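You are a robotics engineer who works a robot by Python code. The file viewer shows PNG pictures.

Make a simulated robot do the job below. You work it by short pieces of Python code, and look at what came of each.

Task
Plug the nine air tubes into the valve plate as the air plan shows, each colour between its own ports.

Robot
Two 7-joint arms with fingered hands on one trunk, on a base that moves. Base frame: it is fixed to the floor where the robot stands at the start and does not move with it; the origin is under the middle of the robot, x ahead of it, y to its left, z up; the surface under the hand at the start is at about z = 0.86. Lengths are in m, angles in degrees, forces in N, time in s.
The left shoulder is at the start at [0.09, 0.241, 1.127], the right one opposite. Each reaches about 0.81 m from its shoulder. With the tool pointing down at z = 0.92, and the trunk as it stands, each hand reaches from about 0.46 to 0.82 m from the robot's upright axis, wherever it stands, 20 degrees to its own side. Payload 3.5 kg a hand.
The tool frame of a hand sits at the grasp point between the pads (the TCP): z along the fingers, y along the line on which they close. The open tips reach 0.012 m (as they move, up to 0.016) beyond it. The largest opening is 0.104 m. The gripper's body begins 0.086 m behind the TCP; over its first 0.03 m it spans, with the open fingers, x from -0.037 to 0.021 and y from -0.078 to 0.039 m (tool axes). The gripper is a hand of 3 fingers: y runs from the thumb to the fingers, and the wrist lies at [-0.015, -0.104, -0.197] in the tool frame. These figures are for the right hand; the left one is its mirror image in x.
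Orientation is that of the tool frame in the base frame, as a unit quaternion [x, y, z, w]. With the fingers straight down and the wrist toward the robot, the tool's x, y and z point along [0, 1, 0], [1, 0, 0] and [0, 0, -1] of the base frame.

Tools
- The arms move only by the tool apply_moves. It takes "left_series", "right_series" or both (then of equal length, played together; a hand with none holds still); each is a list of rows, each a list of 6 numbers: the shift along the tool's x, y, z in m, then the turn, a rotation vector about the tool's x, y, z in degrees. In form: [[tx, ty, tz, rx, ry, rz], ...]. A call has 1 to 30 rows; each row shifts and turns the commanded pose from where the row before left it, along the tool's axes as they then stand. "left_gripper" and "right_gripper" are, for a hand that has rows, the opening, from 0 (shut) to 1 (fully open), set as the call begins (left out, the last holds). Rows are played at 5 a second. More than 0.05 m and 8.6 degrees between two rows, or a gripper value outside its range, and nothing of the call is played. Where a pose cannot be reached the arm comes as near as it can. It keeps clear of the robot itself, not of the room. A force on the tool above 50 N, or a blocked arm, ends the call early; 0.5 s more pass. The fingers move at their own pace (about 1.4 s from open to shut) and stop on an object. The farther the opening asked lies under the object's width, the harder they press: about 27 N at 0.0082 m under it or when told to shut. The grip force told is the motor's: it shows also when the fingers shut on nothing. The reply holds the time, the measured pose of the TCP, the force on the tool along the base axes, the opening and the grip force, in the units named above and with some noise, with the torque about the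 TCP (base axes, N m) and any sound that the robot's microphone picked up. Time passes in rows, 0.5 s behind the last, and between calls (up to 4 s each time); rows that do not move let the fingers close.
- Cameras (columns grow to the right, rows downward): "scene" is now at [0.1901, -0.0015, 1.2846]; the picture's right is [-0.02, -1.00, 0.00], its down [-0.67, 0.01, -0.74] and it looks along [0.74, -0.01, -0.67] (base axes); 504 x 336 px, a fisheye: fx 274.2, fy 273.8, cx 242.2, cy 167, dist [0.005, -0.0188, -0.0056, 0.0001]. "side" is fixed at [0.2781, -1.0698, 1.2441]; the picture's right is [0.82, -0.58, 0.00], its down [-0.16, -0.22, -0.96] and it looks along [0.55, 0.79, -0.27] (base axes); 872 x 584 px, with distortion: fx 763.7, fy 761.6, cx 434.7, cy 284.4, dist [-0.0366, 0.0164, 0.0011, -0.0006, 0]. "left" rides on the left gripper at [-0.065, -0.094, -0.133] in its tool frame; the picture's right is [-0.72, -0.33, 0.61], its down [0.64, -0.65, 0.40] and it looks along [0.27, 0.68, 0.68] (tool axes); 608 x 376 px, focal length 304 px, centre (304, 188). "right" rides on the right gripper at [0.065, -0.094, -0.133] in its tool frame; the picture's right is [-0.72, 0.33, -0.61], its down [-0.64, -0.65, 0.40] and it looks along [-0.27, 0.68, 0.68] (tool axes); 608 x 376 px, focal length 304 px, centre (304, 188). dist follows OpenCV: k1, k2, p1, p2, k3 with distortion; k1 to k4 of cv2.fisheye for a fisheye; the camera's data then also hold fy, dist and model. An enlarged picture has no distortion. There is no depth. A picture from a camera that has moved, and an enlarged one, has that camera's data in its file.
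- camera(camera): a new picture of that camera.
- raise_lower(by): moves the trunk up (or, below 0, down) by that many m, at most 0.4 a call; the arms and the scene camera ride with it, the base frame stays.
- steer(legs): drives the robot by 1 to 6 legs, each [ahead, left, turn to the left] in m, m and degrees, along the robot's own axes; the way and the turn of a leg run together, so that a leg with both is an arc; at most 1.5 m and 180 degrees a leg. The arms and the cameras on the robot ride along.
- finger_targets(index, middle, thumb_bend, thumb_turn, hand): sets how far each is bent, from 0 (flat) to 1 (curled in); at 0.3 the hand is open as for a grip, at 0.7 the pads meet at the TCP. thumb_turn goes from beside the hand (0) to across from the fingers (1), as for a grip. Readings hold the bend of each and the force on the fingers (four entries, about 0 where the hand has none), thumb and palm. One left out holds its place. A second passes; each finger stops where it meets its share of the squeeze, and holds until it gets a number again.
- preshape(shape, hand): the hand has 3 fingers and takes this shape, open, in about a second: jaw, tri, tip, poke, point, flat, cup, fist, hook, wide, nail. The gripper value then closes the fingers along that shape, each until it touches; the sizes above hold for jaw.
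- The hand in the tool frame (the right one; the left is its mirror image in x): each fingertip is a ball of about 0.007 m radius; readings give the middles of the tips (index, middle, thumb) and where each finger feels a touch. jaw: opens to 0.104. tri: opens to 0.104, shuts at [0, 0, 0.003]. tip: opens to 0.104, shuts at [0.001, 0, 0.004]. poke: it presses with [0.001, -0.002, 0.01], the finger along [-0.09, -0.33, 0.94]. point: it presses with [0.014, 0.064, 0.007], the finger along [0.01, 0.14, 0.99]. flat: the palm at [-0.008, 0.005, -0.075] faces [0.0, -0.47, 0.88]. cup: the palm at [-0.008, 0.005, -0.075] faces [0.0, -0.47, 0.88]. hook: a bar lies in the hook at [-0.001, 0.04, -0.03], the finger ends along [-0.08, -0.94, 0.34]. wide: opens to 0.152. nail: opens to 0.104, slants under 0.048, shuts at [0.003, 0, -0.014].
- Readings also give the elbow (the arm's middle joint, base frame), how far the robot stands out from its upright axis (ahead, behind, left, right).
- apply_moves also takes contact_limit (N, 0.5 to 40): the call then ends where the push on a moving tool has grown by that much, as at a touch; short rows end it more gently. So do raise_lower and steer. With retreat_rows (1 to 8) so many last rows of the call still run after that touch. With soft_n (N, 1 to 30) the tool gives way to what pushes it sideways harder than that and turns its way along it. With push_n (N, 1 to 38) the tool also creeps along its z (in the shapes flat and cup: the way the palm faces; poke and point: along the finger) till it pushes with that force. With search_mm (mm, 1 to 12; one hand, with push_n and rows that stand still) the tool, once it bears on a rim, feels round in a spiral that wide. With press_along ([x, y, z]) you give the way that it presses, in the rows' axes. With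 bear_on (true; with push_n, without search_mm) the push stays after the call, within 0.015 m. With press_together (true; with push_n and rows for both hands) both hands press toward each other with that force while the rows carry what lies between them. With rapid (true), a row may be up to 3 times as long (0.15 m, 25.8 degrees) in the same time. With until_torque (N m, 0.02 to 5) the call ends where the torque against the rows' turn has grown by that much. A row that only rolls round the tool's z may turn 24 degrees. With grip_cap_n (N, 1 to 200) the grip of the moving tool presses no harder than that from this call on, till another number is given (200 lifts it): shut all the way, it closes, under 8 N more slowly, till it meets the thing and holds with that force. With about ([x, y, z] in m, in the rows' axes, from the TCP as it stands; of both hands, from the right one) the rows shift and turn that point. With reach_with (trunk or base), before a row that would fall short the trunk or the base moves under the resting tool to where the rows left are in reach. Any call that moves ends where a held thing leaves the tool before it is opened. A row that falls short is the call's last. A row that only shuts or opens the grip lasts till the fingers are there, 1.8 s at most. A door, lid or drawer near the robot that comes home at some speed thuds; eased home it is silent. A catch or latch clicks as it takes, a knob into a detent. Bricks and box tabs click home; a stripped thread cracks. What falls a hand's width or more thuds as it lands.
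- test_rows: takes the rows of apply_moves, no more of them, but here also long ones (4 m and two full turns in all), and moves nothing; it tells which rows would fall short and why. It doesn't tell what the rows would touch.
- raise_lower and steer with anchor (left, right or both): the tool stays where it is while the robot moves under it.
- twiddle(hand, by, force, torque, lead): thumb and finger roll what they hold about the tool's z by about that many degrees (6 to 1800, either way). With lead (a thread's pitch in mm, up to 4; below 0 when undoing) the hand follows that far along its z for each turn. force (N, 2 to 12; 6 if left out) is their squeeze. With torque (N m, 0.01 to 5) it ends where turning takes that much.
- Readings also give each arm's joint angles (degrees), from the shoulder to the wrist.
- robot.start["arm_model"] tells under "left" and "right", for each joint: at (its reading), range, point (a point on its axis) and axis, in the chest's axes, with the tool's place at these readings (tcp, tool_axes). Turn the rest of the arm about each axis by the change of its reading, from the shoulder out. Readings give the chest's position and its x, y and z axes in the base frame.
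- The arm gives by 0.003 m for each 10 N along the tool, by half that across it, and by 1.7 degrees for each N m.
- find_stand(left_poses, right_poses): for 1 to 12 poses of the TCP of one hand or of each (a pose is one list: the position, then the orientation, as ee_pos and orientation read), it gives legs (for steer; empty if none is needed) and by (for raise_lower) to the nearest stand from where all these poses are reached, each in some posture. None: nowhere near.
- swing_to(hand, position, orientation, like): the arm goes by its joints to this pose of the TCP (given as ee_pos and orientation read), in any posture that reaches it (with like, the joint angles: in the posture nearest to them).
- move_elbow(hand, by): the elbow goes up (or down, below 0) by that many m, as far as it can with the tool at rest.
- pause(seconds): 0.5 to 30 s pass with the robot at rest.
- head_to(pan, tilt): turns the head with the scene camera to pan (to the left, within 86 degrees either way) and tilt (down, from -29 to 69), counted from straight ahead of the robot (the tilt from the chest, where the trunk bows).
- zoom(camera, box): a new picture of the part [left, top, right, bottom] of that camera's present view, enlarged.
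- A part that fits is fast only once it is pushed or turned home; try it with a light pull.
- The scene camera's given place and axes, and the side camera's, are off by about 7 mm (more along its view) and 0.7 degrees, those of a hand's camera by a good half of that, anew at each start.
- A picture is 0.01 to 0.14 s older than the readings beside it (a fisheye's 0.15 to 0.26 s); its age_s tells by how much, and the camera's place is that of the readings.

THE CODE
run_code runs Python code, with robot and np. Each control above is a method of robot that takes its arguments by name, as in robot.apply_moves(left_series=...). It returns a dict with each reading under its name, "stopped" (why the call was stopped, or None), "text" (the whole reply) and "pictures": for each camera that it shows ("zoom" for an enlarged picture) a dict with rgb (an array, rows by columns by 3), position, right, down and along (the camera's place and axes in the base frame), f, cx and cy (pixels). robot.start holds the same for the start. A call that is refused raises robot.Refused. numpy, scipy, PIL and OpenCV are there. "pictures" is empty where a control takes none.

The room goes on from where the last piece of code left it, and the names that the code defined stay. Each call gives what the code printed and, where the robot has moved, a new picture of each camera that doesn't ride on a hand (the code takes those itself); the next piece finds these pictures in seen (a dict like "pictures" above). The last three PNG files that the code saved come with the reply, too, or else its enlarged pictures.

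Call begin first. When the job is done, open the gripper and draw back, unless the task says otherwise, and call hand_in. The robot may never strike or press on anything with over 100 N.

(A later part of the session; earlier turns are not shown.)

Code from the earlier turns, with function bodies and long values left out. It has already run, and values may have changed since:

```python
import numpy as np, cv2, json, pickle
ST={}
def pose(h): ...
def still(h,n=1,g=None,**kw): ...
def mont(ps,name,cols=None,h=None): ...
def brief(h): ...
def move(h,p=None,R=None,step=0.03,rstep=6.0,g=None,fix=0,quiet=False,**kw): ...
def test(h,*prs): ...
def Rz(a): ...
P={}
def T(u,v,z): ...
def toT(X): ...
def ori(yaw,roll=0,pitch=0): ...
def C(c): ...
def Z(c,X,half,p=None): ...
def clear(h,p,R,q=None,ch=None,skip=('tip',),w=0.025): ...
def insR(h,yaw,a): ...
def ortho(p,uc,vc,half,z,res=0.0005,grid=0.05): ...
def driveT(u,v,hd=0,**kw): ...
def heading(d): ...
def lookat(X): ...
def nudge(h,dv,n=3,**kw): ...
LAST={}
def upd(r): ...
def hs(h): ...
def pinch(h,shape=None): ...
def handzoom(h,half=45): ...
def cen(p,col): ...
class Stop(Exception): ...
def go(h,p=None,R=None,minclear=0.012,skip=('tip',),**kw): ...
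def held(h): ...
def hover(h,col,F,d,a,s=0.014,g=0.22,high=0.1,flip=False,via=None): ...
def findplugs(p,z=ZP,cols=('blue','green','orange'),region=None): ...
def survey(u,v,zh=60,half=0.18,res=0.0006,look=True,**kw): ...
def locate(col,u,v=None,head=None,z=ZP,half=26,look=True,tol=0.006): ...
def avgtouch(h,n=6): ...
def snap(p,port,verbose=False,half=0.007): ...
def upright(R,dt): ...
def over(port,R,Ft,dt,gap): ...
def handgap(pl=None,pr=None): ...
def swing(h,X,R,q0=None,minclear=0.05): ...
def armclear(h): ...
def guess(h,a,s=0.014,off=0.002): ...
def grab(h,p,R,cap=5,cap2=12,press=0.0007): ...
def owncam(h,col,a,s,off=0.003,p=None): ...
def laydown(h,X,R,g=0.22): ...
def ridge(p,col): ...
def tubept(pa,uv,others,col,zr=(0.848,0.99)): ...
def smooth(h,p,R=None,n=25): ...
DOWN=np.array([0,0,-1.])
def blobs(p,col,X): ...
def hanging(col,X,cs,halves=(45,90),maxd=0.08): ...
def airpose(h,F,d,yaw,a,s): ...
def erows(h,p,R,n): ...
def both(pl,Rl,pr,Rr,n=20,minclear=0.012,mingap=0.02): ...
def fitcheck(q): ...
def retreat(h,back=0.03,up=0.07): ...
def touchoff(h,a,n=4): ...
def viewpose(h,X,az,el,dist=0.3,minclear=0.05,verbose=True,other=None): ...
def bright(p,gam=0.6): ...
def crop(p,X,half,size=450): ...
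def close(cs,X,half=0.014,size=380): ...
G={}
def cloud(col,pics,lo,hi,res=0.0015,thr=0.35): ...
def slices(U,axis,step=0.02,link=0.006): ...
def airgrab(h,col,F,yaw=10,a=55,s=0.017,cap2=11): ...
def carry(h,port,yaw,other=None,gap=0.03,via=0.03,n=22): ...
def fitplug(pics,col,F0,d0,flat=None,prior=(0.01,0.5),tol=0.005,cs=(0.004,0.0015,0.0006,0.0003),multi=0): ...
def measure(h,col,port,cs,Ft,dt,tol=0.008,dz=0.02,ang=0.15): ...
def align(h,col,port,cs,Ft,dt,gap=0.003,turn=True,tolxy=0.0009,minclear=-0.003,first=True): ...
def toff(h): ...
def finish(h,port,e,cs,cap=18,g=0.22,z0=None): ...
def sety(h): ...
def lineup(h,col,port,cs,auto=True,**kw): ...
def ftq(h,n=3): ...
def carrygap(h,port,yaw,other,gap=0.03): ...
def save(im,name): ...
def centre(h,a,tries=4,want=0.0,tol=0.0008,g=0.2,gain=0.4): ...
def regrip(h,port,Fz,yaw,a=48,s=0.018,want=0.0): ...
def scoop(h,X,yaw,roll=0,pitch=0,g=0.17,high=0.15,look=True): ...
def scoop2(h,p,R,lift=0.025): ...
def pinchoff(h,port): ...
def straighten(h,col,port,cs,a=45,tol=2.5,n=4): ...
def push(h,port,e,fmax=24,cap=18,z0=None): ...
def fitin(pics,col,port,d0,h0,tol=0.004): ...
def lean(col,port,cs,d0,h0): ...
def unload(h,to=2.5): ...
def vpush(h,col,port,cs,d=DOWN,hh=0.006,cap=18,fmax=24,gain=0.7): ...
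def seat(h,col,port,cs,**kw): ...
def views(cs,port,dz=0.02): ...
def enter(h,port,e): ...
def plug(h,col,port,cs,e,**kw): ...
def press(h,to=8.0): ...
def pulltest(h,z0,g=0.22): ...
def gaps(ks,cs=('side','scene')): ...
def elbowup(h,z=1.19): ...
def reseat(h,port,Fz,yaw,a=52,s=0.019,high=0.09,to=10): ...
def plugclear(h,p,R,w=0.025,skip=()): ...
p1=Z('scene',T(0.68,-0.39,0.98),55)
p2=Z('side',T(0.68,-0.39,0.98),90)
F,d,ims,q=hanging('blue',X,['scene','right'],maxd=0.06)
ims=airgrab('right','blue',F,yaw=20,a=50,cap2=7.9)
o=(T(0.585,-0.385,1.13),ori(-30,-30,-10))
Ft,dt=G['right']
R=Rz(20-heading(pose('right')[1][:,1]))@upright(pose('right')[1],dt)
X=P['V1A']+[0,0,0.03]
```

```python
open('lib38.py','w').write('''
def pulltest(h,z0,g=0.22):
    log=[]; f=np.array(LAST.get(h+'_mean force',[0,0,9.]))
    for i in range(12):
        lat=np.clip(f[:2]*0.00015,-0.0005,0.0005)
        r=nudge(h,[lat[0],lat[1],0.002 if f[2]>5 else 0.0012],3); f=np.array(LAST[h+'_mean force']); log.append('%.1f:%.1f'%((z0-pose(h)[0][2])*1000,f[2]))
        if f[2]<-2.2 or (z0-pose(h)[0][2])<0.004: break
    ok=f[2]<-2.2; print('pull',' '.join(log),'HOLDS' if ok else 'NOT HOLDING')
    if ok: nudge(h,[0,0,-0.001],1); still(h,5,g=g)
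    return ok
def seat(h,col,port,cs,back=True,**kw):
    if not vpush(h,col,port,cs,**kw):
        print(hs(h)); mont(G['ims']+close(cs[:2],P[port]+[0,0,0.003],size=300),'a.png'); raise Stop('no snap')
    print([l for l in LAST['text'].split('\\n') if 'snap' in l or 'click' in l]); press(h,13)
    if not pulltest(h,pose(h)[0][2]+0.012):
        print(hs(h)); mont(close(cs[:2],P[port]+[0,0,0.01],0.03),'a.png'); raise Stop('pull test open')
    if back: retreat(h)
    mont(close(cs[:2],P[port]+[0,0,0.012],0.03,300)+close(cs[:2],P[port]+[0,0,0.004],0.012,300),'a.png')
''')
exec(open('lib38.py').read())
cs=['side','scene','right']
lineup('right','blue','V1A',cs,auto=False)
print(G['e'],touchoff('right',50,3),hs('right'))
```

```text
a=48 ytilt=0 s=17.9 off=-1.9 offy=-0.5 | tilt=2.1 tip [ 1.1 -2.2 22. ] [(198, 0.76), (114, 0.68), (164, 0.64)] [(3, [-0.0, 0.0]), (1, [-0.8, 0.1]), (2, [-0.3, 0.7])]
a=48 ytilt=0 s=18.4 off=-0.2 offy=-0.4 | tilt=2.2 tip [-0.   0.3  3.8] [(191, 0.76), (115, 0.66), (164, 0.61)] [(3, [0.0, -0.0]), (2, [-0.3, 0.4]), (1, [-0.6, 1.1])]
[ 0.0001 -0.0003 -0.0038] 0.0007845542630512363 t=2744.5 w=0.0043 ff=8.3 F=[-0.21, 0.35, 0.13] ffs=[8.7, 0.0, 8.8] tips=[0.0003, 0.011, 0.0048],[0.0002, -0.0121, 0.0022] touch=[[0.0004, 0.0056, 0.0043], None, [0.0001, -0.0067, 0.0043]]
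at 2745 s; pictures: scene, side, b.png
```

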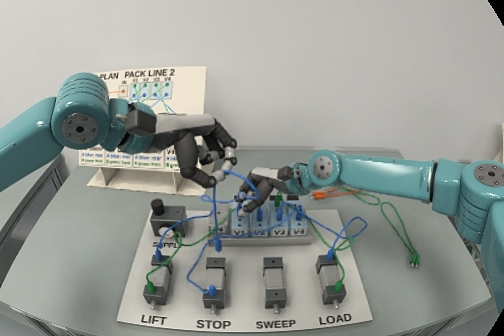

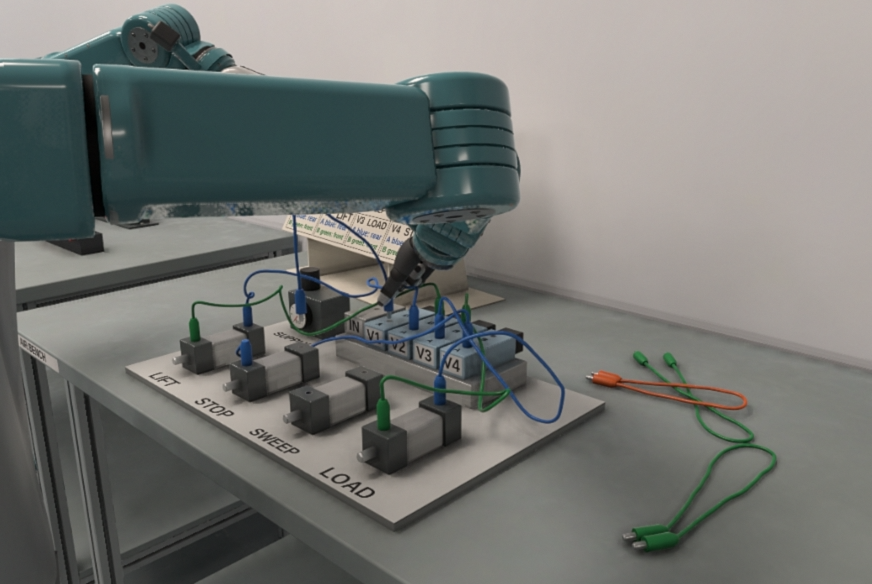

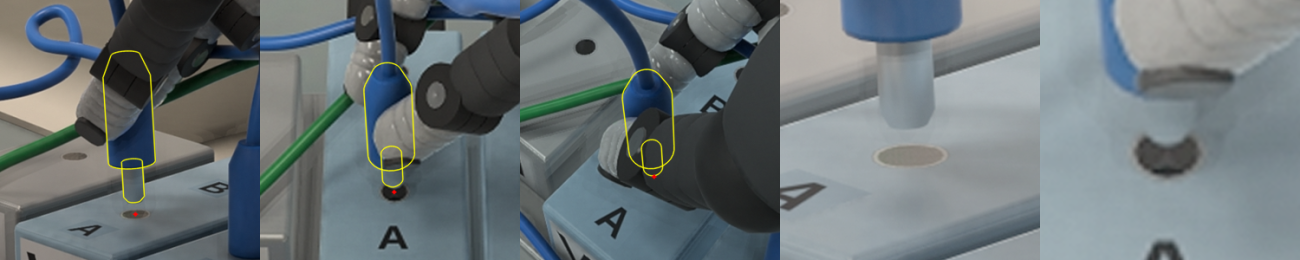

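```python
plug('right','blue','V1A',cs,G['e'])
```

```text
enter [-0.   0.4  0.7] -0.1:-0.1(0.1,0.1) 0.1:0.0(-0.1,0.2) 0.5:0.2(0.1,0.1) 1.6:0.9(-0.2,-0.3) 3.5:1.7(-0.7,-0.4) 3.5:2.4(-0.3,-0.2) 3.5:2.5(-0.8,-0.0) 3.9:4.2(0.3,0.3)
vpush h8.0(3,-2)>4.1(-0.4,0.9)[2] h7.9(1,-1)>5.8(-0.3,0.9)[0] h7.2(0,0)>6.4(0.6,1.3)[-1] h5.7(-1,0)>8.1(0.7,1.3)[-0] h5.4(-0,1)>9.5(-0.3,1.0)[-0] h4.8(-2,-1)>11.5(0.2,1.3)[-0] h4.3(-2,0)>12.3(0.0,1.0)[-0] h3.9(-2,-2)>13.8(1.8,1.5)[0] h3.5(-0,-1)>11.6(1.3,1.8)[-1] SNAP
['heard: snap']
press 11.4 14.3
pull 11.7:0.3 10.6:-0.0 10.1:-1.6 7.7:-2.5 HOLDS
at 2784 s; pictures: scene, side, a.png
```

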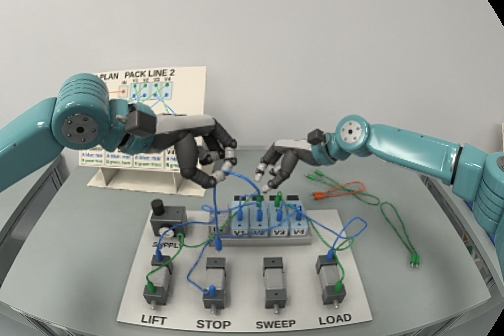

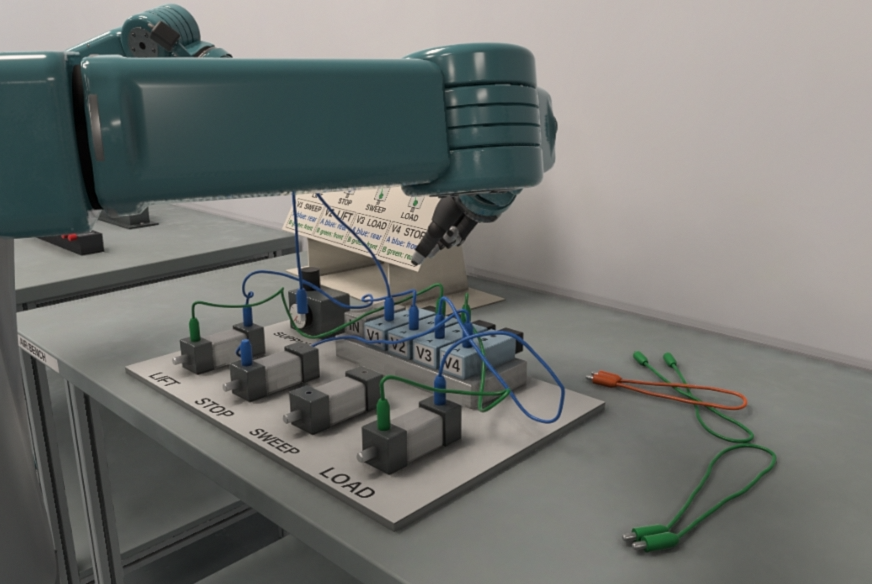

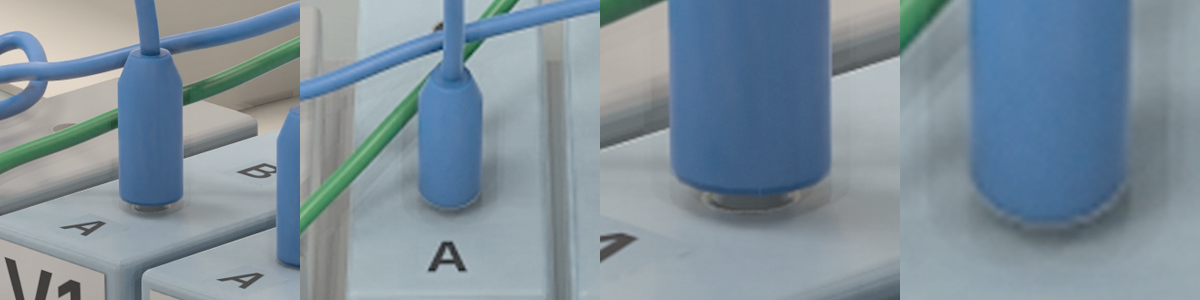

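```python
open('lib39.py','w').write('''
def seat(h,col,port,cs,back=True,**kw):
    if not vpush(h,col,port,cs,**kw):
        print(hs(h)); mont(G['ims']+close(cs[:2],P[port]+[0,0,0.003],size=300),'a.png'); raise Stop('no snap')
    if not pulltest(h,pose(h)[0][2]+0.012):
        print(hs(h)); mont(close(cs[:2],P[port]+[0,0,0.01],0.03),'a.png'); raise Stop('pull test open')
    if back: retreat(h)
    mont(close(cs[:2],P[port]+[0,0,0.012],0.03,300)+close(cs[:2],P[port]+[0,0,0.004],0.012,300),'a.png')
def pulltest(h,z0,g=0.22):
    log=[]; f=np.array(LAST.get(h+'_mean force',[0,0,9.]))
    for i in range(12):
        lat=np.clip(f[:2]*0.00015,-0.0005,0.0005)
        r=nudge(h,[lat[0],lat[1],0.0025 if f[2]>5 else 0.0014],3); f=np.array(LAST[h+'_mean force']); log.append('%.1f:%.1f'%((z0-pose(h)[0][2])*1000,f[2]))
        if f[2]<-2.4 or (z0-pose(h)[0][2])<0.003: break
    ok=f[2]<-2.4; print('pull',' '.join(log),'HOLDS' if ok else 'NOT HOLDING')
    if ok: press(h,11.5); still(h,5,g=g)
    return ok
def press(h,to=8.0):
    log=[]; f=np.array(LAST[h+'_mean force'])
    for i in range(14):
        lat=np.clip(f[:2]*0.00015,-0.0005,0.0005); nudge(h,[lat[0],lat[1],-0.002 if f[2]<3 else -0.0013],3); f=np.array(LAST[h+'_mean force']); log.append('%.1f'%f[2])
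        if f[2]>to or not held(h): break
    print('press',' '.join(log)); unload(h,3.0)
''')
exec(open('lib39.py').read())
mont(reseat('right','V1A',0.0025,20,a=52,to=11.5,high=0.06),'a.png')
```

```text
Traceback (most recent call last):
  File "code203", line 26, in <module>
    mont(reseat('right','V1A',0.0025,20,a=52,to=11.5,high=0.06),'a.png')
         ~~~~~~^^^^^^^^^^^^^^^^^^^^^^^^^^^^^^^^^^^^^^^^^^^^^^^^
Stop: no hold
at 2799 s; pictures: scene, side
```

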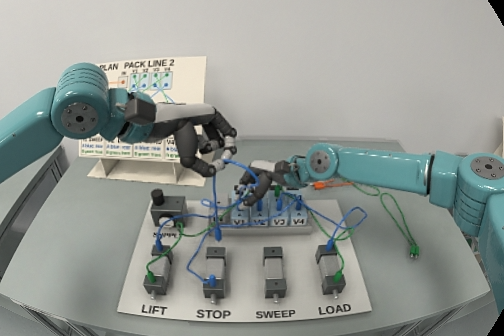

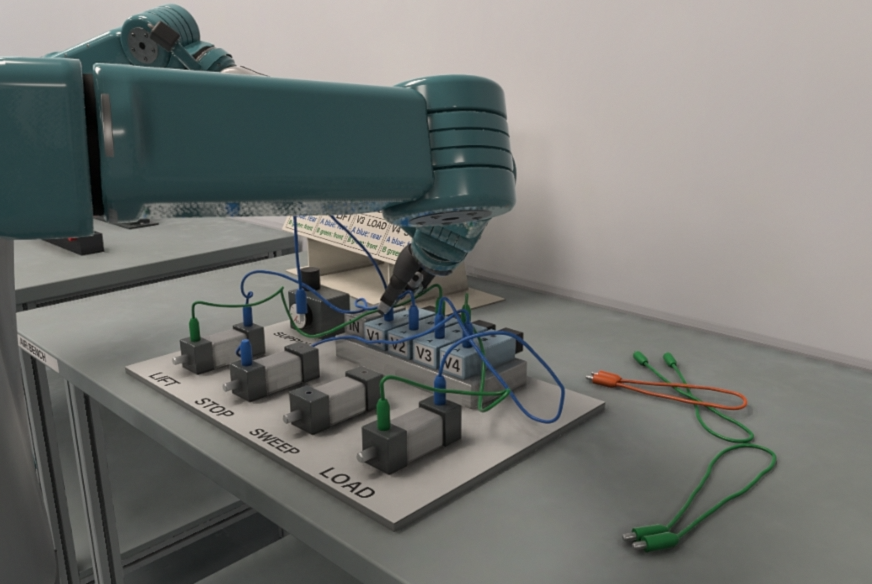

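```python
print(hs('right'),pinchoff('right','V1A'))
X=P['V1A']+[0,0,0.02]
mont([Z('scene',X,14),handzoom('right',70),Z('side',X,30)],'a.png',h=420)
```

```text
t=2798.8 w=0.0083 ff=4.1 F=[1.2, 1.03, 2.09] ffs=[0.1, 0.0, 4.9] tips=[0.0005, 0.0115, 0.0057],[-0.0008, -0.0152, 0.003] touch=[None, None, [0.0002, -0.0089, 0.0039]] [-1.5956  1.3789 22.6109]
at 2801 s; pictures: a.png
```

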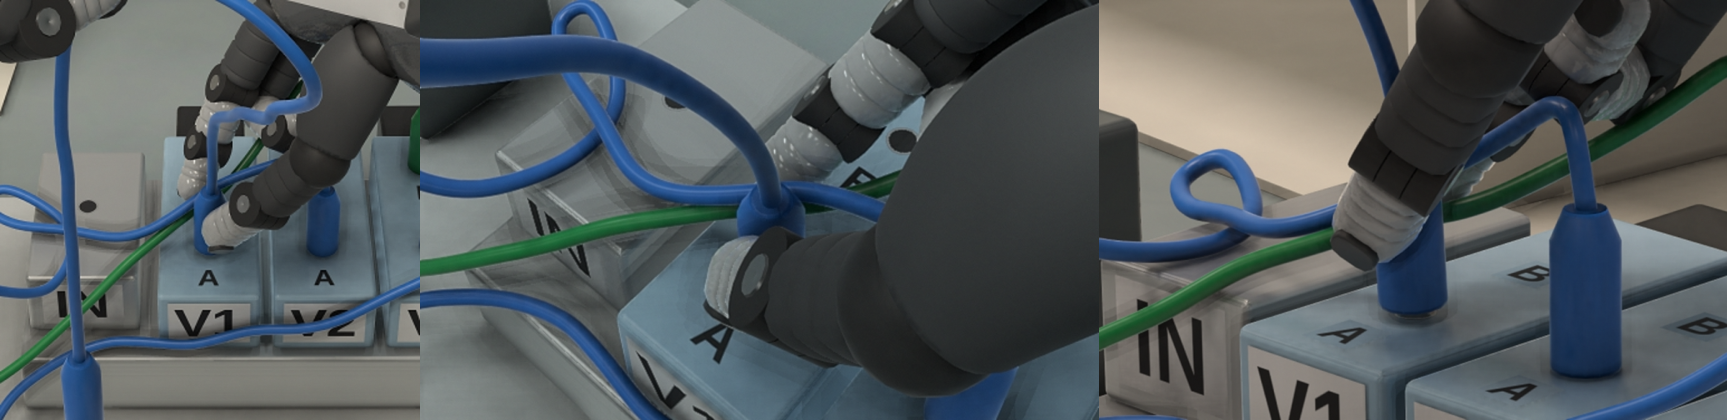

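```python
still('right',4,g=0.22); p0,R0=pose('right')
move('right',p0+[0,0,0.035],R0,step=0.006,contact_limit=5,quiet=True)
still('right',5,g=0.10); print(hs('right'))
ims=[Z('side',X,30),handzoom('right',70)]
r=move('right',p0+T(0.001,-0.001,0.011),R0,step=0.004,contact_limit=4,quiet=True); print(r['stopped'],hs('right'),pinchoff('right','V1A'))
mont(ims+[Z('side',X,30),handzoom('right',70)],'a.png',h=300)
```

```text
t=2808.3 w=0.0072 ff=0.0 F=[-0.08, -0.11, 0.26] ffs=[0.1, 0.0, 0.0] tips=[0.0012, 0.0122, 0.0047],[0.0004, -0.013, 0.003] touch=None
None t=2810.5 w=0.007 ff=0.0 F=[0.0, -0.3, 1.1] ffs=[0.0, 0.1, 0.7] tips=[0.0012, 0.0122, 0.0047],[0.0004, -0.013, 0.003] touch=[None, None, [-0.0011, -0.0058, 0.006]] [-0.145   0.9133 32.9033]
at 2811 s; pictures: scene, side, a.png
```

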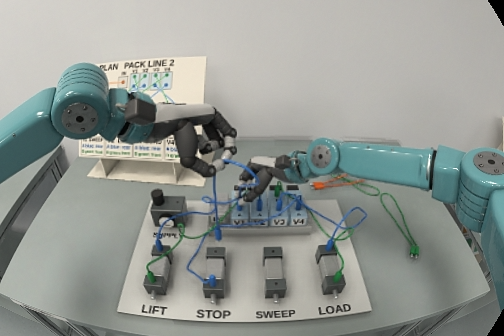

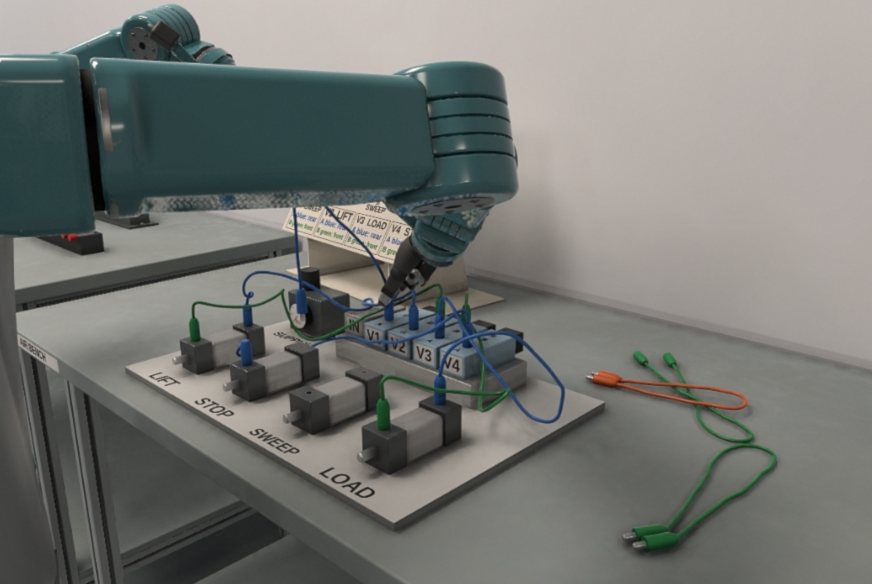

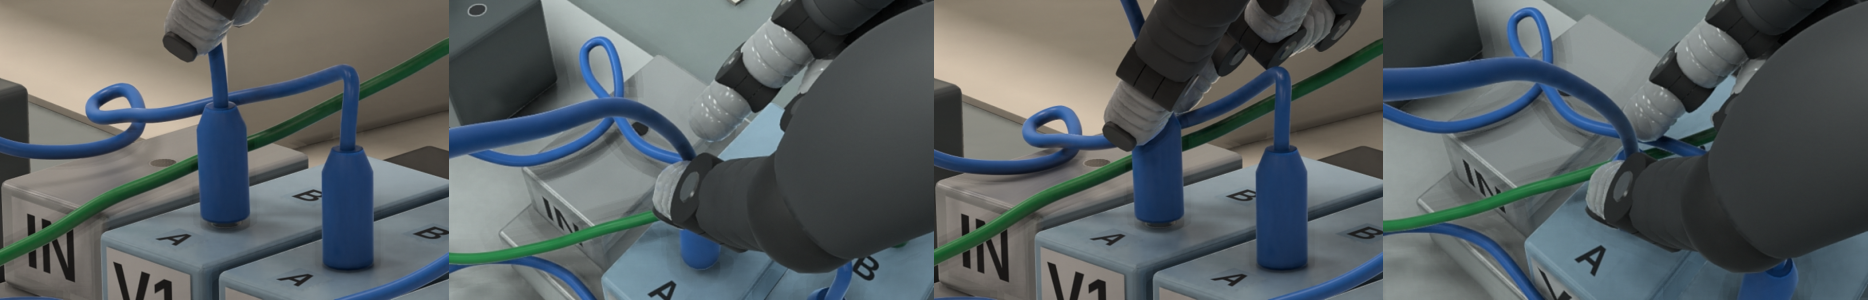

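```python
still('right',3,g=0.135); nudge('right',[0,0,-0.0035],2); nudge('right',[0,0,-0.0035],2)
still('right',8,g=0.0,grip_cap_n=4); print(hs('right'))
if held('right'):
    print(touchoff('right',52,4)); still('right',4,g=0.0,grip_cap_n=15); still('right',3); press('right',11.5); still('right',5,g=0.22)
    p0,R0=pose('right'); r=move('right',p0-R0[:,2]*0.02+[0,0,0.01],R0,step=0.006,contact_limit=5,quiet=True); retreat('right')
mont(close(['side','scene'],P['V1A']+[0,0,0.004],0.012,300),'a.png')
```

```text
t=2815.1 w=0.007 ff=3.6 F=[0.53, 0.45, 0.75] ffs=[5.2, 0.0, 4.9] tips=[0.0006, 0.0091, 0.0039],[0.0, -0.0143, 0.003] touch=[[-0.0003, 0.0051, 0.0042], None, [0.0004, -0.0078, 0.0031]]
0.00023025110318002513
press 3.3 5.0 6.2 7.4 9.0 9.8 10.3 11.5 13.2
at 2838 s; pictures: scene, side, a.png
```

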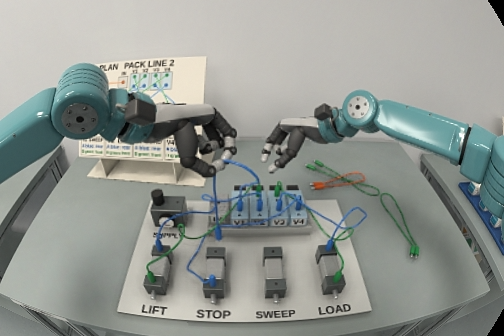

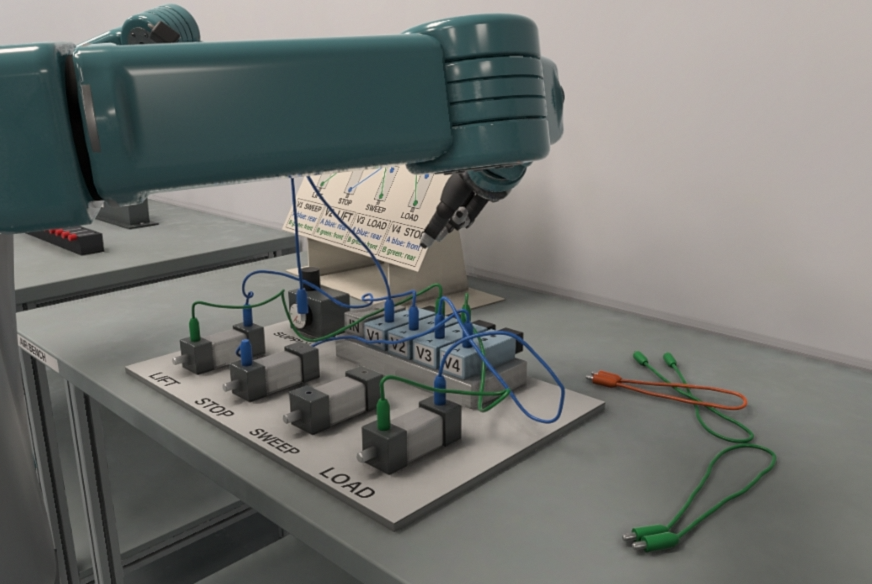

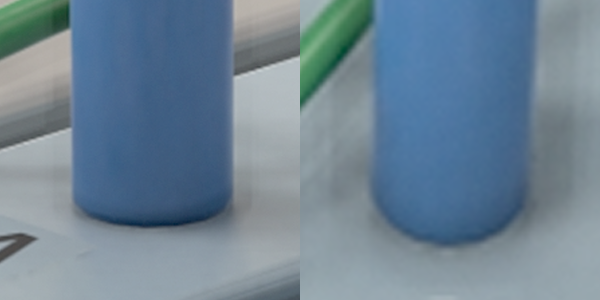

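```python
go('right',T(0.59,-0.60,1.08),insR('right',25,50),g=0.33,quiet=True); elbowup('right',1.22)
smooth('left',T(0.575,-0.41,1.14),ori(-10,-25,0),n=10)
smooth('left',T(0.57,-0.44,1.135),ori(5,-25,0),n=12); print(brief('left'),handgap())
upd(robot.pause(seconds=14))
X=T(0.58,-0.42,0.955); lookat(X)
mont([Z('scene',X+[0,0,0.03],80),C('right')],'a.png',h=450)
F,d,ims,q=hanging('blue',X,['scene','right'],maxd=0.04); mont(ims,'b.png')
p_,R_,nv=airpose('right',F,DOWN,25,50,0.017); print(handgap(pr=(p_,R_)))
```

```text
left p=[ 0.6426 -0.3264  1.1354] z=[ 0.11 -0.4  -0.91] y=[0.96 0.27 0.  ] F=[-0.1, 0.9, 0.0] w=0.0002 ff=9.9 q=[106.7, 23.1, -80.3, 114.9, 63.1, -82.3, 106.6] 0.146
hanging [ 0.5735 -0.4112  0.9588] [ 0.01  0.   -1.  ] [(185, 0.97), (129, 0.84)]
0.044
at 2860 s; pictures: scene, side, a.png, b.png
```

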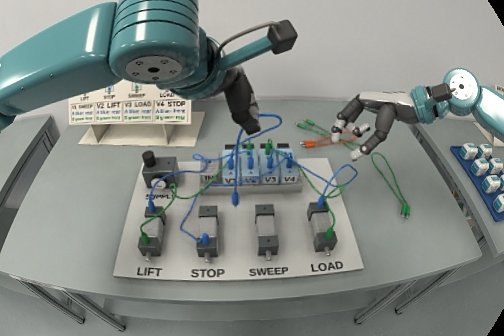

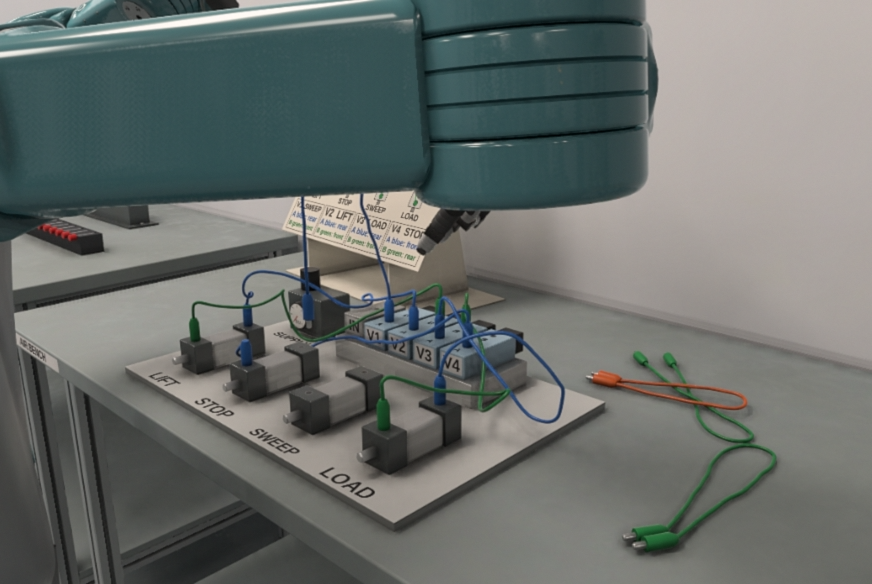

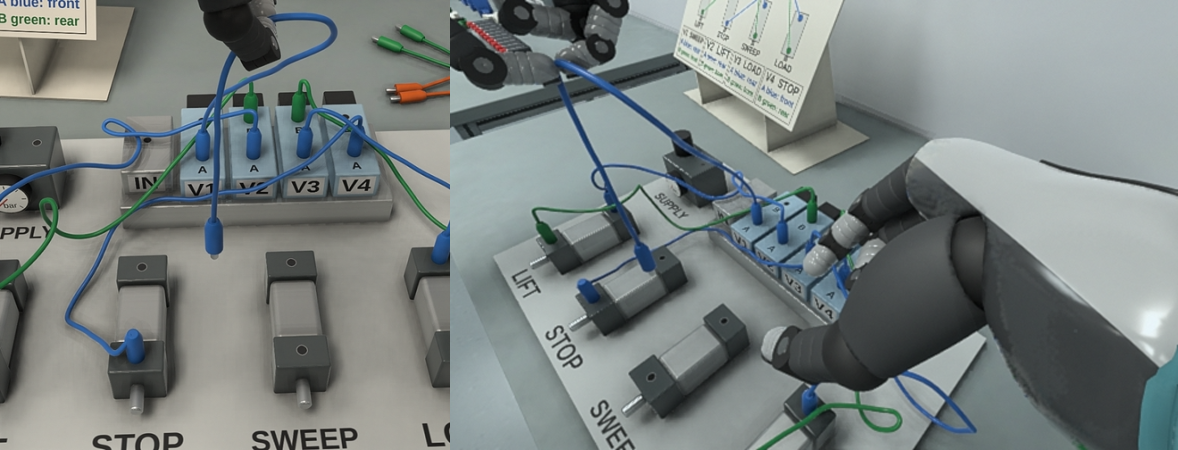

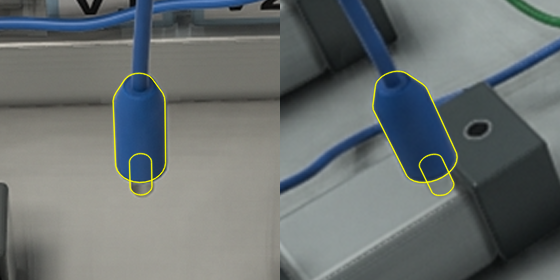

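```python
ims=airgrab('right','blue',F,yaw=25,a=50,cap2=7.9)
print([round(touchoff('right',50,4)*1000,1) for i in range(2)]); sety('right')
o=(T(0.60,-0.398,1.025),ori(-10,-35,0)); print(carrygap('right','SWEEPr',30,o,-0.011),clear('left',*o))
carry('right','SWEEPr',30,o,gap=0.02,via=0.02); elbowup('right',1.2)
print(toT(ST['right_elbow']),touchoff('right',50,4))
X=P['SWEEPr']+[0,0,0.03]
mont([Z('scene',X,22),Z('left',X,60),Z('side',X,40)],'a.png',h=380)
cs=['side','scene','left','right']
lineup('right','blue','SWEEPr',cs,auto=False)
print(G['e'],touchoff('right',50,3),hs('right'))
```

```text
air off 1.1 [(260, 0.89)]
air off -0.9 [(260, 0.89)]
air off -2.0 [(260, 0.94)]
air off 2.9 [(260, 0.87)]
touch off 1.9; touch off 0.5; t=2886.3 w=0.0053 ff=8.0 F=[0.24, 0.04, -0.01] ffs=[8.1, 0.1, 8.2] tips=[0.0014, 0.011, 0.0049],[-0.0001, -0.0119, 0.0033] touch=[[0.0012, 0.0056, 0.0041], None, [0.0003, -0.0058, 0.0037]]
[-1.0, -0.8]
(0.083, 0.121) (0.1191, 'mid', 'valves')
gap 0.046 t=2895.1 w=0.0067 ff=7.9 F=[0.3, 0.7, 0.1] ffs=[8.2, 0.0, 8.4] tips=[0.0005, 0.0101, 0.0042],[0.0003, -0.0128, 0.0035] touch=[[0.0004, 0.0048, 0.0044], None, [0.0007, -0.0073, 0.003]] right p=[ 0.6806 -0.3565  0.9524] z=[-0.43  0.48 -0.76] y=[ 0.75  0.66 -0.01] F=[0.3, 0.7, 0.1] w=0.0067 ff=7.9 q=[91.3, 44.9, -101.5, 96.5, 115.6, -27.8, 14.5] (0.1228, 'wrist', 'cyl3')
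[ 0.4056 -0.8343  1.2006] 0.0001703722415124442
a=49 ytilt=-2 s=14.9 off=-1.6 offy=-1.5 | tilt=2.2 tip [-3.  -3.  21.1] [(190, 0.61), (212, 0.61), (182, 0.74), (175, 0.63)] [(2, [0.0, 0.0]), (1, [-0.5, 0.0]), (1, [0.0, -0.3]), (1, [0.2, 1.0])]
a=49 ytilt=-2 s=15.5 off=-2.3 offy=-2.1 | tilt=2.0 tip [-0.9  1.9  5. ] [(173, 0.69), (204, 0.38), (172, 0.73), (174, 0.18)] [(3, [-0.0, -0.0]), (1, [-0.4, 0.1]), None, None]
a=47 ytilt=-1 s=14.8 off=-0.7 offy=-2.4 | tilt=3.1 tip [ 0.4 -0.6  3.9] [(171, 0.69), (203, 0.57), (171, 0.67), (172, 0.51)] [(3, [-0.0, -0.0]), (1, [-0.6, 0.1]), (1, [0.1, -0.3]), None]
[-0.0005  0.0005 -0.0039] -5.875457282704219e-06 t=2901.5 w=0.0066 ff=7.8 F=[-0.06, 0.23, -0.04] ffs=[8.3, 0.0, 8.2] tips=[0.0005, 0.0101, 0.0042],[0.0003, -0.0128, 0.0035] touch=[[0.0008, 0.005, 0.0038], None, [0.0002, -0.0058, 0.0035]]
at 2902 s; pictures: scene, side, a.png, b.png
```

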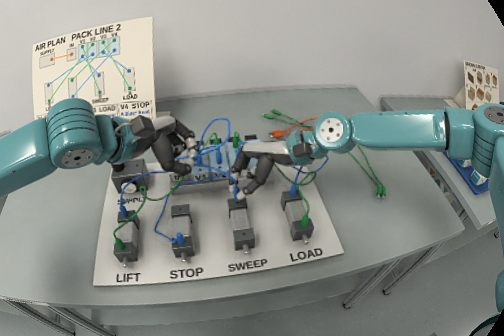

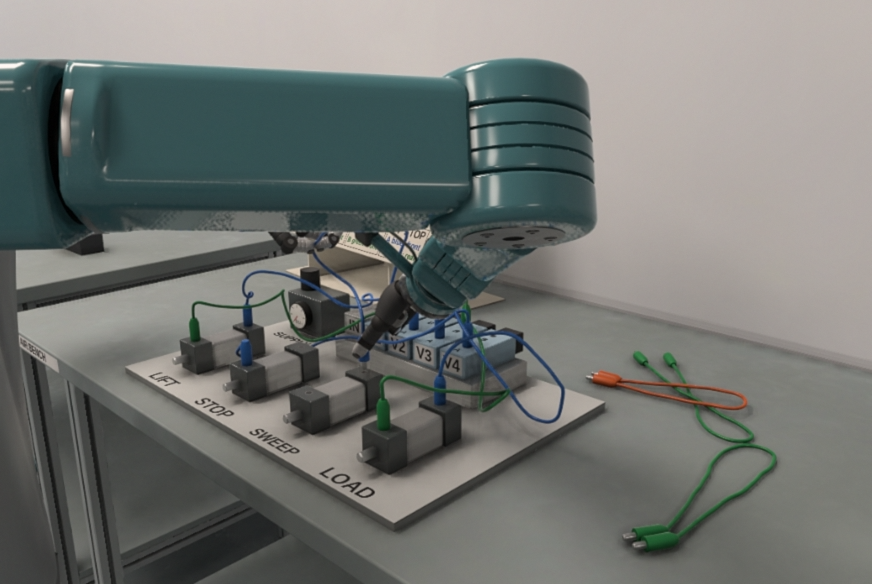

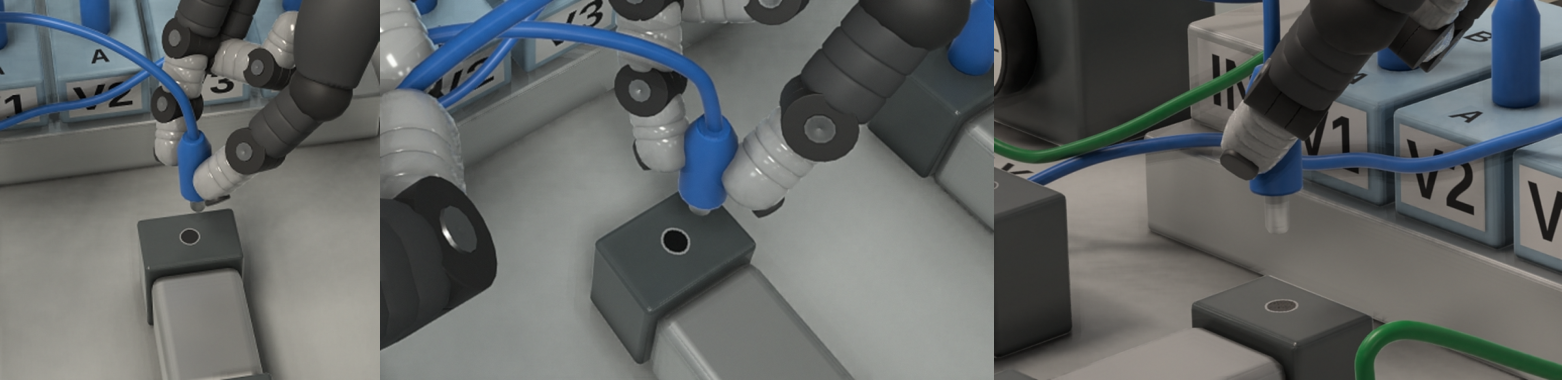

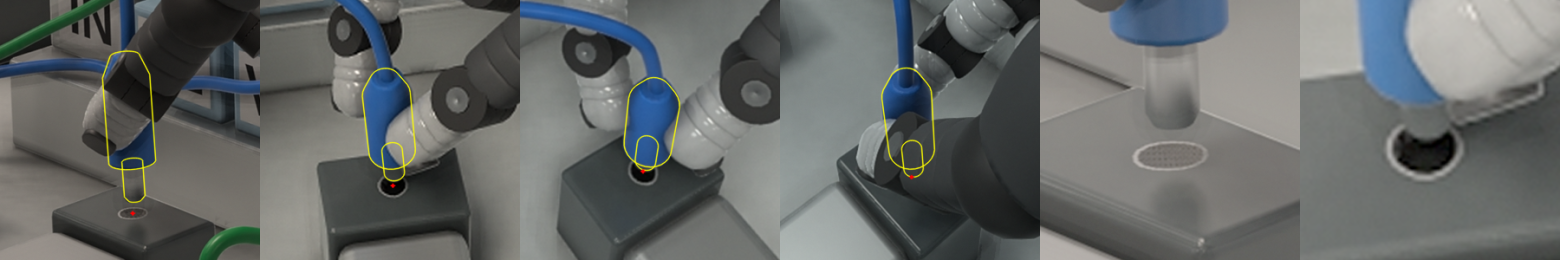

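```python
plug('right','blue','SWEEPr',cs,G['e'])
```

```text
enter [ 0.2 -0.   0. ] -1.6:-0.2(-0.3,-0.1) -1.6:-0.1(-0.1,-0.0) -0.7:-0.1(-0.4,0.1) 0.7:0.3(0.1,0.1) 0.8:0.9(-0.2,-0.1) 2.7:2.5(-0.3,0.1) 3.2:3.1(0.1,0.1) 3.6:3.8(-0.1,0.1)
vpush h7.5(-1,-4)>3.9(0.4,0.5)[0] h7.2(-0,-3)>5.1(0.3,0.6)[0] h5.7(-0,-2)>6.5(-0.9,0.2)[-0] h4.5(2,-1)>7.4(-1.0,0.2)[2] h4.3(1,-2)>9.3(0.1,0.7)[-0] h4.0(-1,-1)>10.6(-0.0,0.7)[-1] h3.6(0,-3)>8.8(0.5,1.3)[1] h1.1(2,-3)>8.8(0.4,1.7)[-1] SNAP
pull 11.6:5.2 11.0:1.3 10.2:0.4 10.6:-0.1 11.2:-1.0 8.9:-3.2 HOLDS
press -0.2 0.2 1.2 5.6 6.8 8.4 10.3 10.6 12.8
at 2948 s; pictures: scene, side, a.png
```

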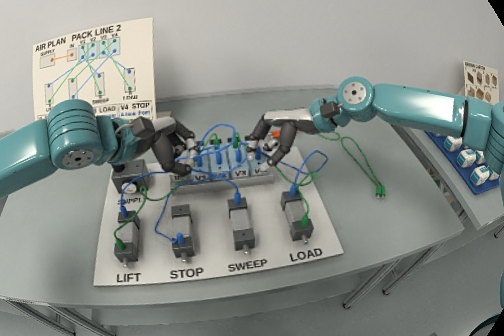

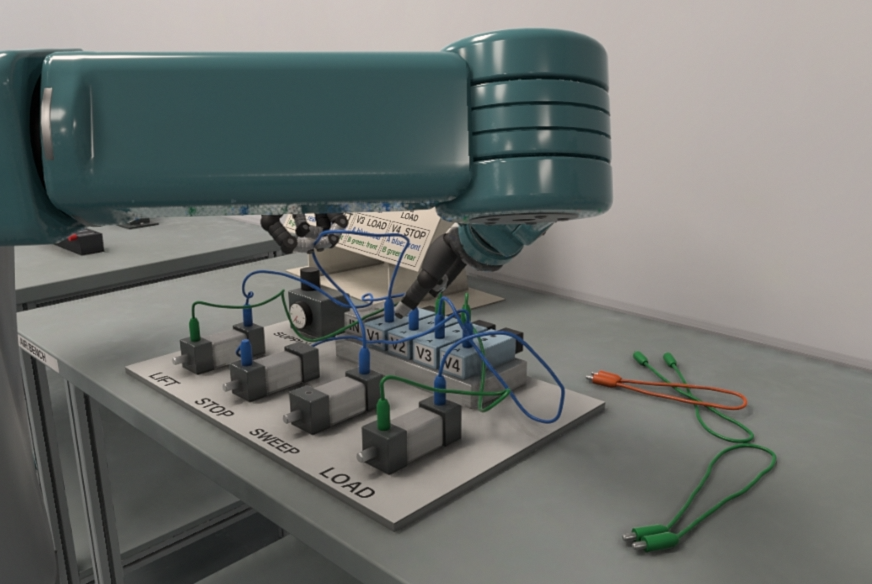

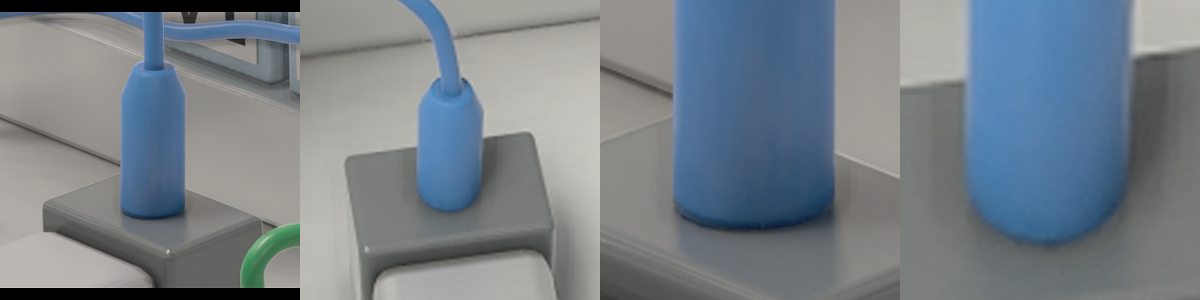

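```python
p0,R0=pose('right'); go('right',p0+T(0,-0.05,0.12),R0,quiet=True); go('right',T(0.52,-0.82,1.24),ori(30,10,-10),quiet=True)
smooth('left',T(0.615,-0.48,1.06),ori(0,-30,0),n=12)
tg=(T(0.63,-0.565,1.0),ori(5,-25,0)); print(test('left',tg).split('\n')[0][:60],clear('left',*tg))
smooth('left',*tg,n=14); print(brief('left'))
still('left',6,g=0.6)
p0,R0=pose('left'); r=move('left',p0-R0[:,2]*0.06+[0,0,0.06],R0,step=0.012,contact_limit=5,quiet=True); print(r['stopped'])
go('left',T(0.56,-0.50,1.22),ori(-15,-25,-10),quiet=True)
go('left',T(0.55,-0.27,1.24),ori(-25,-10,-10),quiet=True)
go('right',T(0.55,-0.72,1.30),ori(30,10,-10),quiet=True)
lookat(T(0.65,-0.45,0.93)); p1=Z('scene',T(0.65,-0.45,0.94),95); p2=Z('side',T(0.66,-0.45,0.94),130)
mont([p1,p2],'b.png',h=620)
driveT(0.11,-0.98)
Xc=T(0.78,-0.80,0.86); lookat(Xc)
p1=Z('scene',Xc,90)
save(ortho(p1,0.78,-0.81,0.22,0.854,0.0005),'a.png')
```

```text
every row is in reach (0.0881, 'fing', 'valves')
left p=[ 0.7243 -0.4375  1.0002] z=[ 0.11 -0.41 -0.91] y=[ 0.96  0.27 -0.01] F=[0.5, -0.5, -0.8] w=0.0002 ff=9.9 q=[91.5, -0.7, -89.0, 84.2, 44.8, -70.7, 105.4]
None
base [ 0.1116 -0.985 ] -0.5
at 2976 s; pictures: scene, side, b.png, a.png
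```

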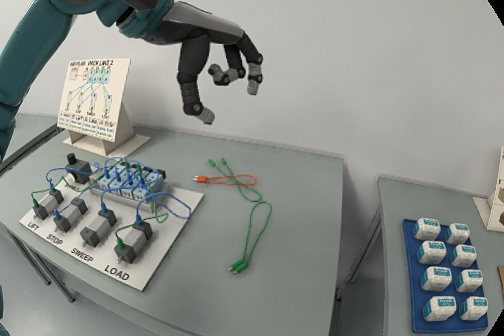

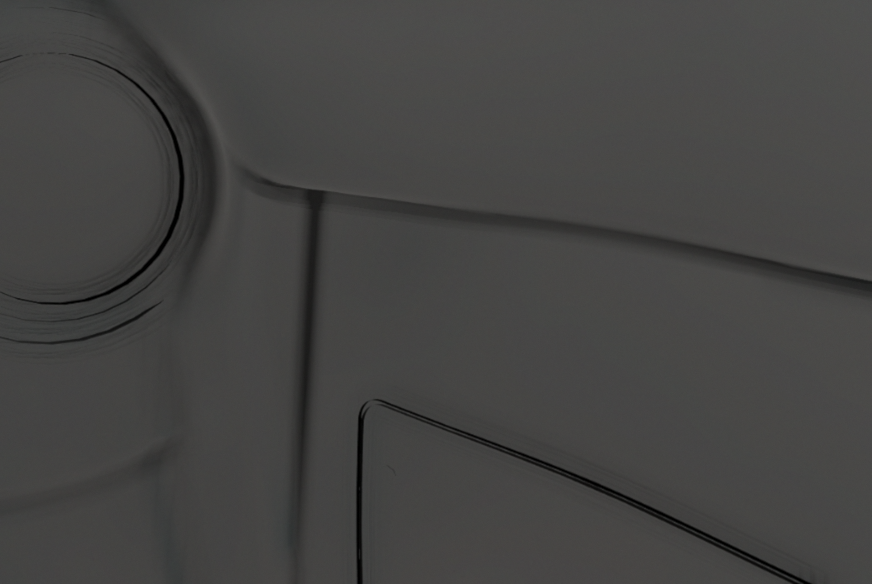

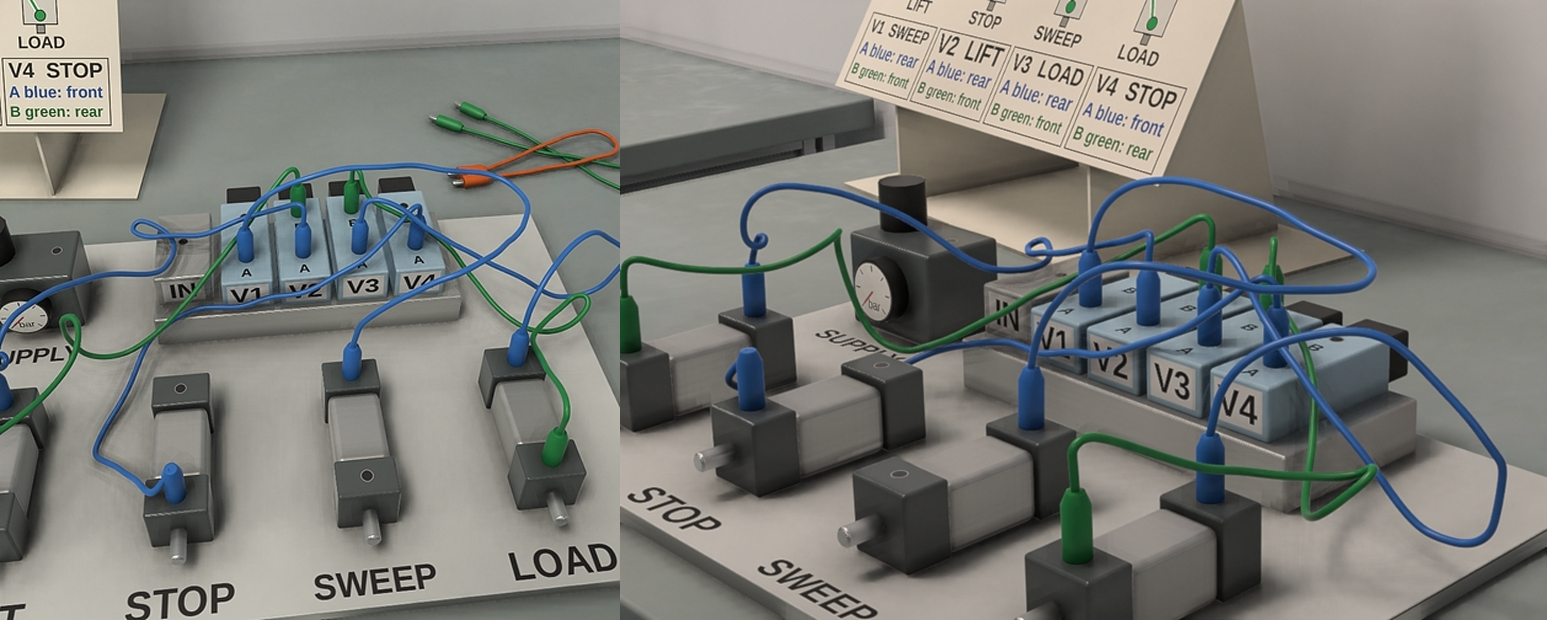

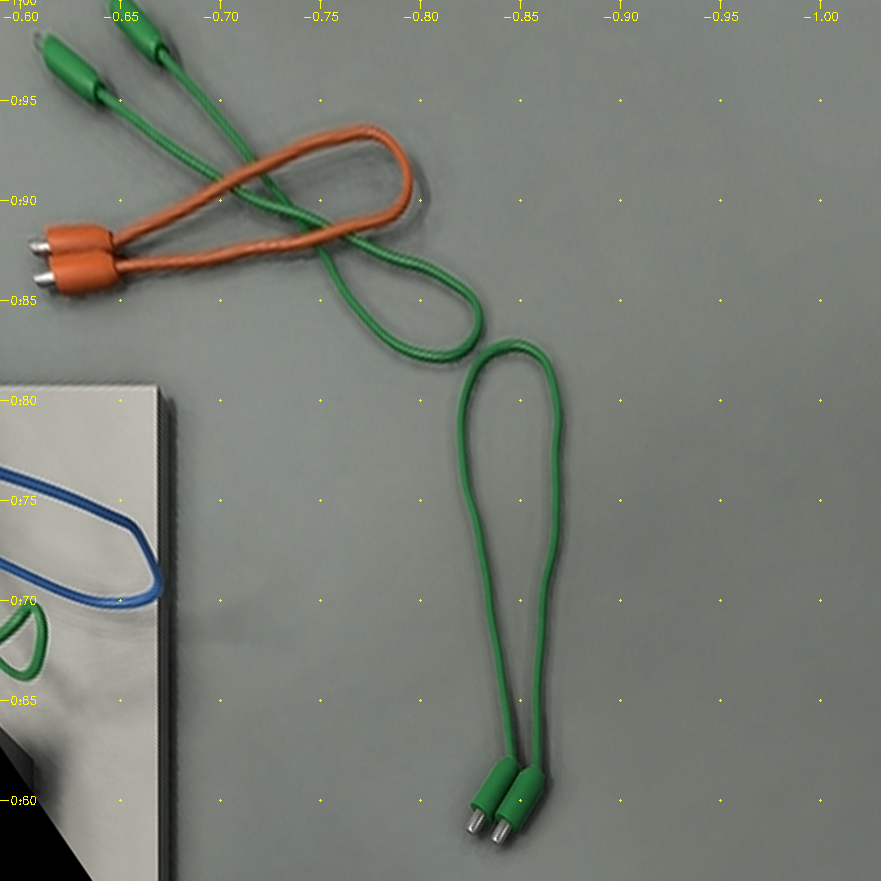

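```python
X=T(0.783,-0.869,0.852)
for yaw,roll in ((-90,0),(-75,0),(-90,10),(-90,18),(-78,10)):
    R=ori(yaw,roll,0); p=X-R@pinch('left','nail'); print(yaw,roll,toT(R[:,2]).round(2),test('left',(p+[0,0,0.1],R),(p,R)).replace('\n',' ')[:330])
```

```text
-90 0 [ 0.  0. -1.] left hand would fall short: row 4, 5 (row 4: the arm is stretched; short by 0.044 m and 8.0 degrees; the last pose is in reach with the trunk moved by -0.25 m; with reach_with the robot looks for a place from which the rows are in reach) left fingertips at the last pose, as now bent (base frame): [[0.941, -0.745, 0.84], [0.942, 
-75 0 [ 0.  0. -1.] left hand would fall short: row 4, 5 (row 4: the arm is stretched; short by 0.017 m and 2.0 degrees; the last pose is in reach with the trunk moved by -0.15 m; with reach_with the robot looks for a place from which the rows are in reach) left fingertips at the last pose, as now bent (base frame): [[0.951, -0.741, 0.84], [0.94, -
-90 10 [ 0.17  0.   -0.98] left hand would fall short: row 4, 5 (row 4: the arm is stretched; short by 0.013 m and 2.0 degrees; the last pose is in reach with the trunk moved by -0.15 m; with reach_with the robot looks for a place from which the rows are in reach) left fingertips at the last pose, as now bent (base frame): [[0.943, -0.744, 0.841], [0.937,
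-90 18 [ 0.31  0.   -0.95] left hand would fall short: row 5 (row 5: the arm is stretched; short by 0.021 m and 0.0 degrees; the last pose is in reach with the trunk moved by -0.1 m; with reach_with the robot looks for a place from which the rows are in reach) left fingertips at the last pose, as now bent (base frame): [[0.945, -0.744, 0.842], [0.932, -0.
-78 10 [ 0.17  0.04 -0.98] left hand would fall short: row 5 (row 5: the arm is stretched; short by 0.033 m and 0.0 degrees; the last pose is in reach with the trunk moved by -0.1 m; with reach_with the robot looks for a place from which the rows are in reach) left fingertips at the last pose, as now bent (base frame): [[0.951, -0.741, 0.841], [0.935, -0.
at 2976 s; pictures: scene, side
```

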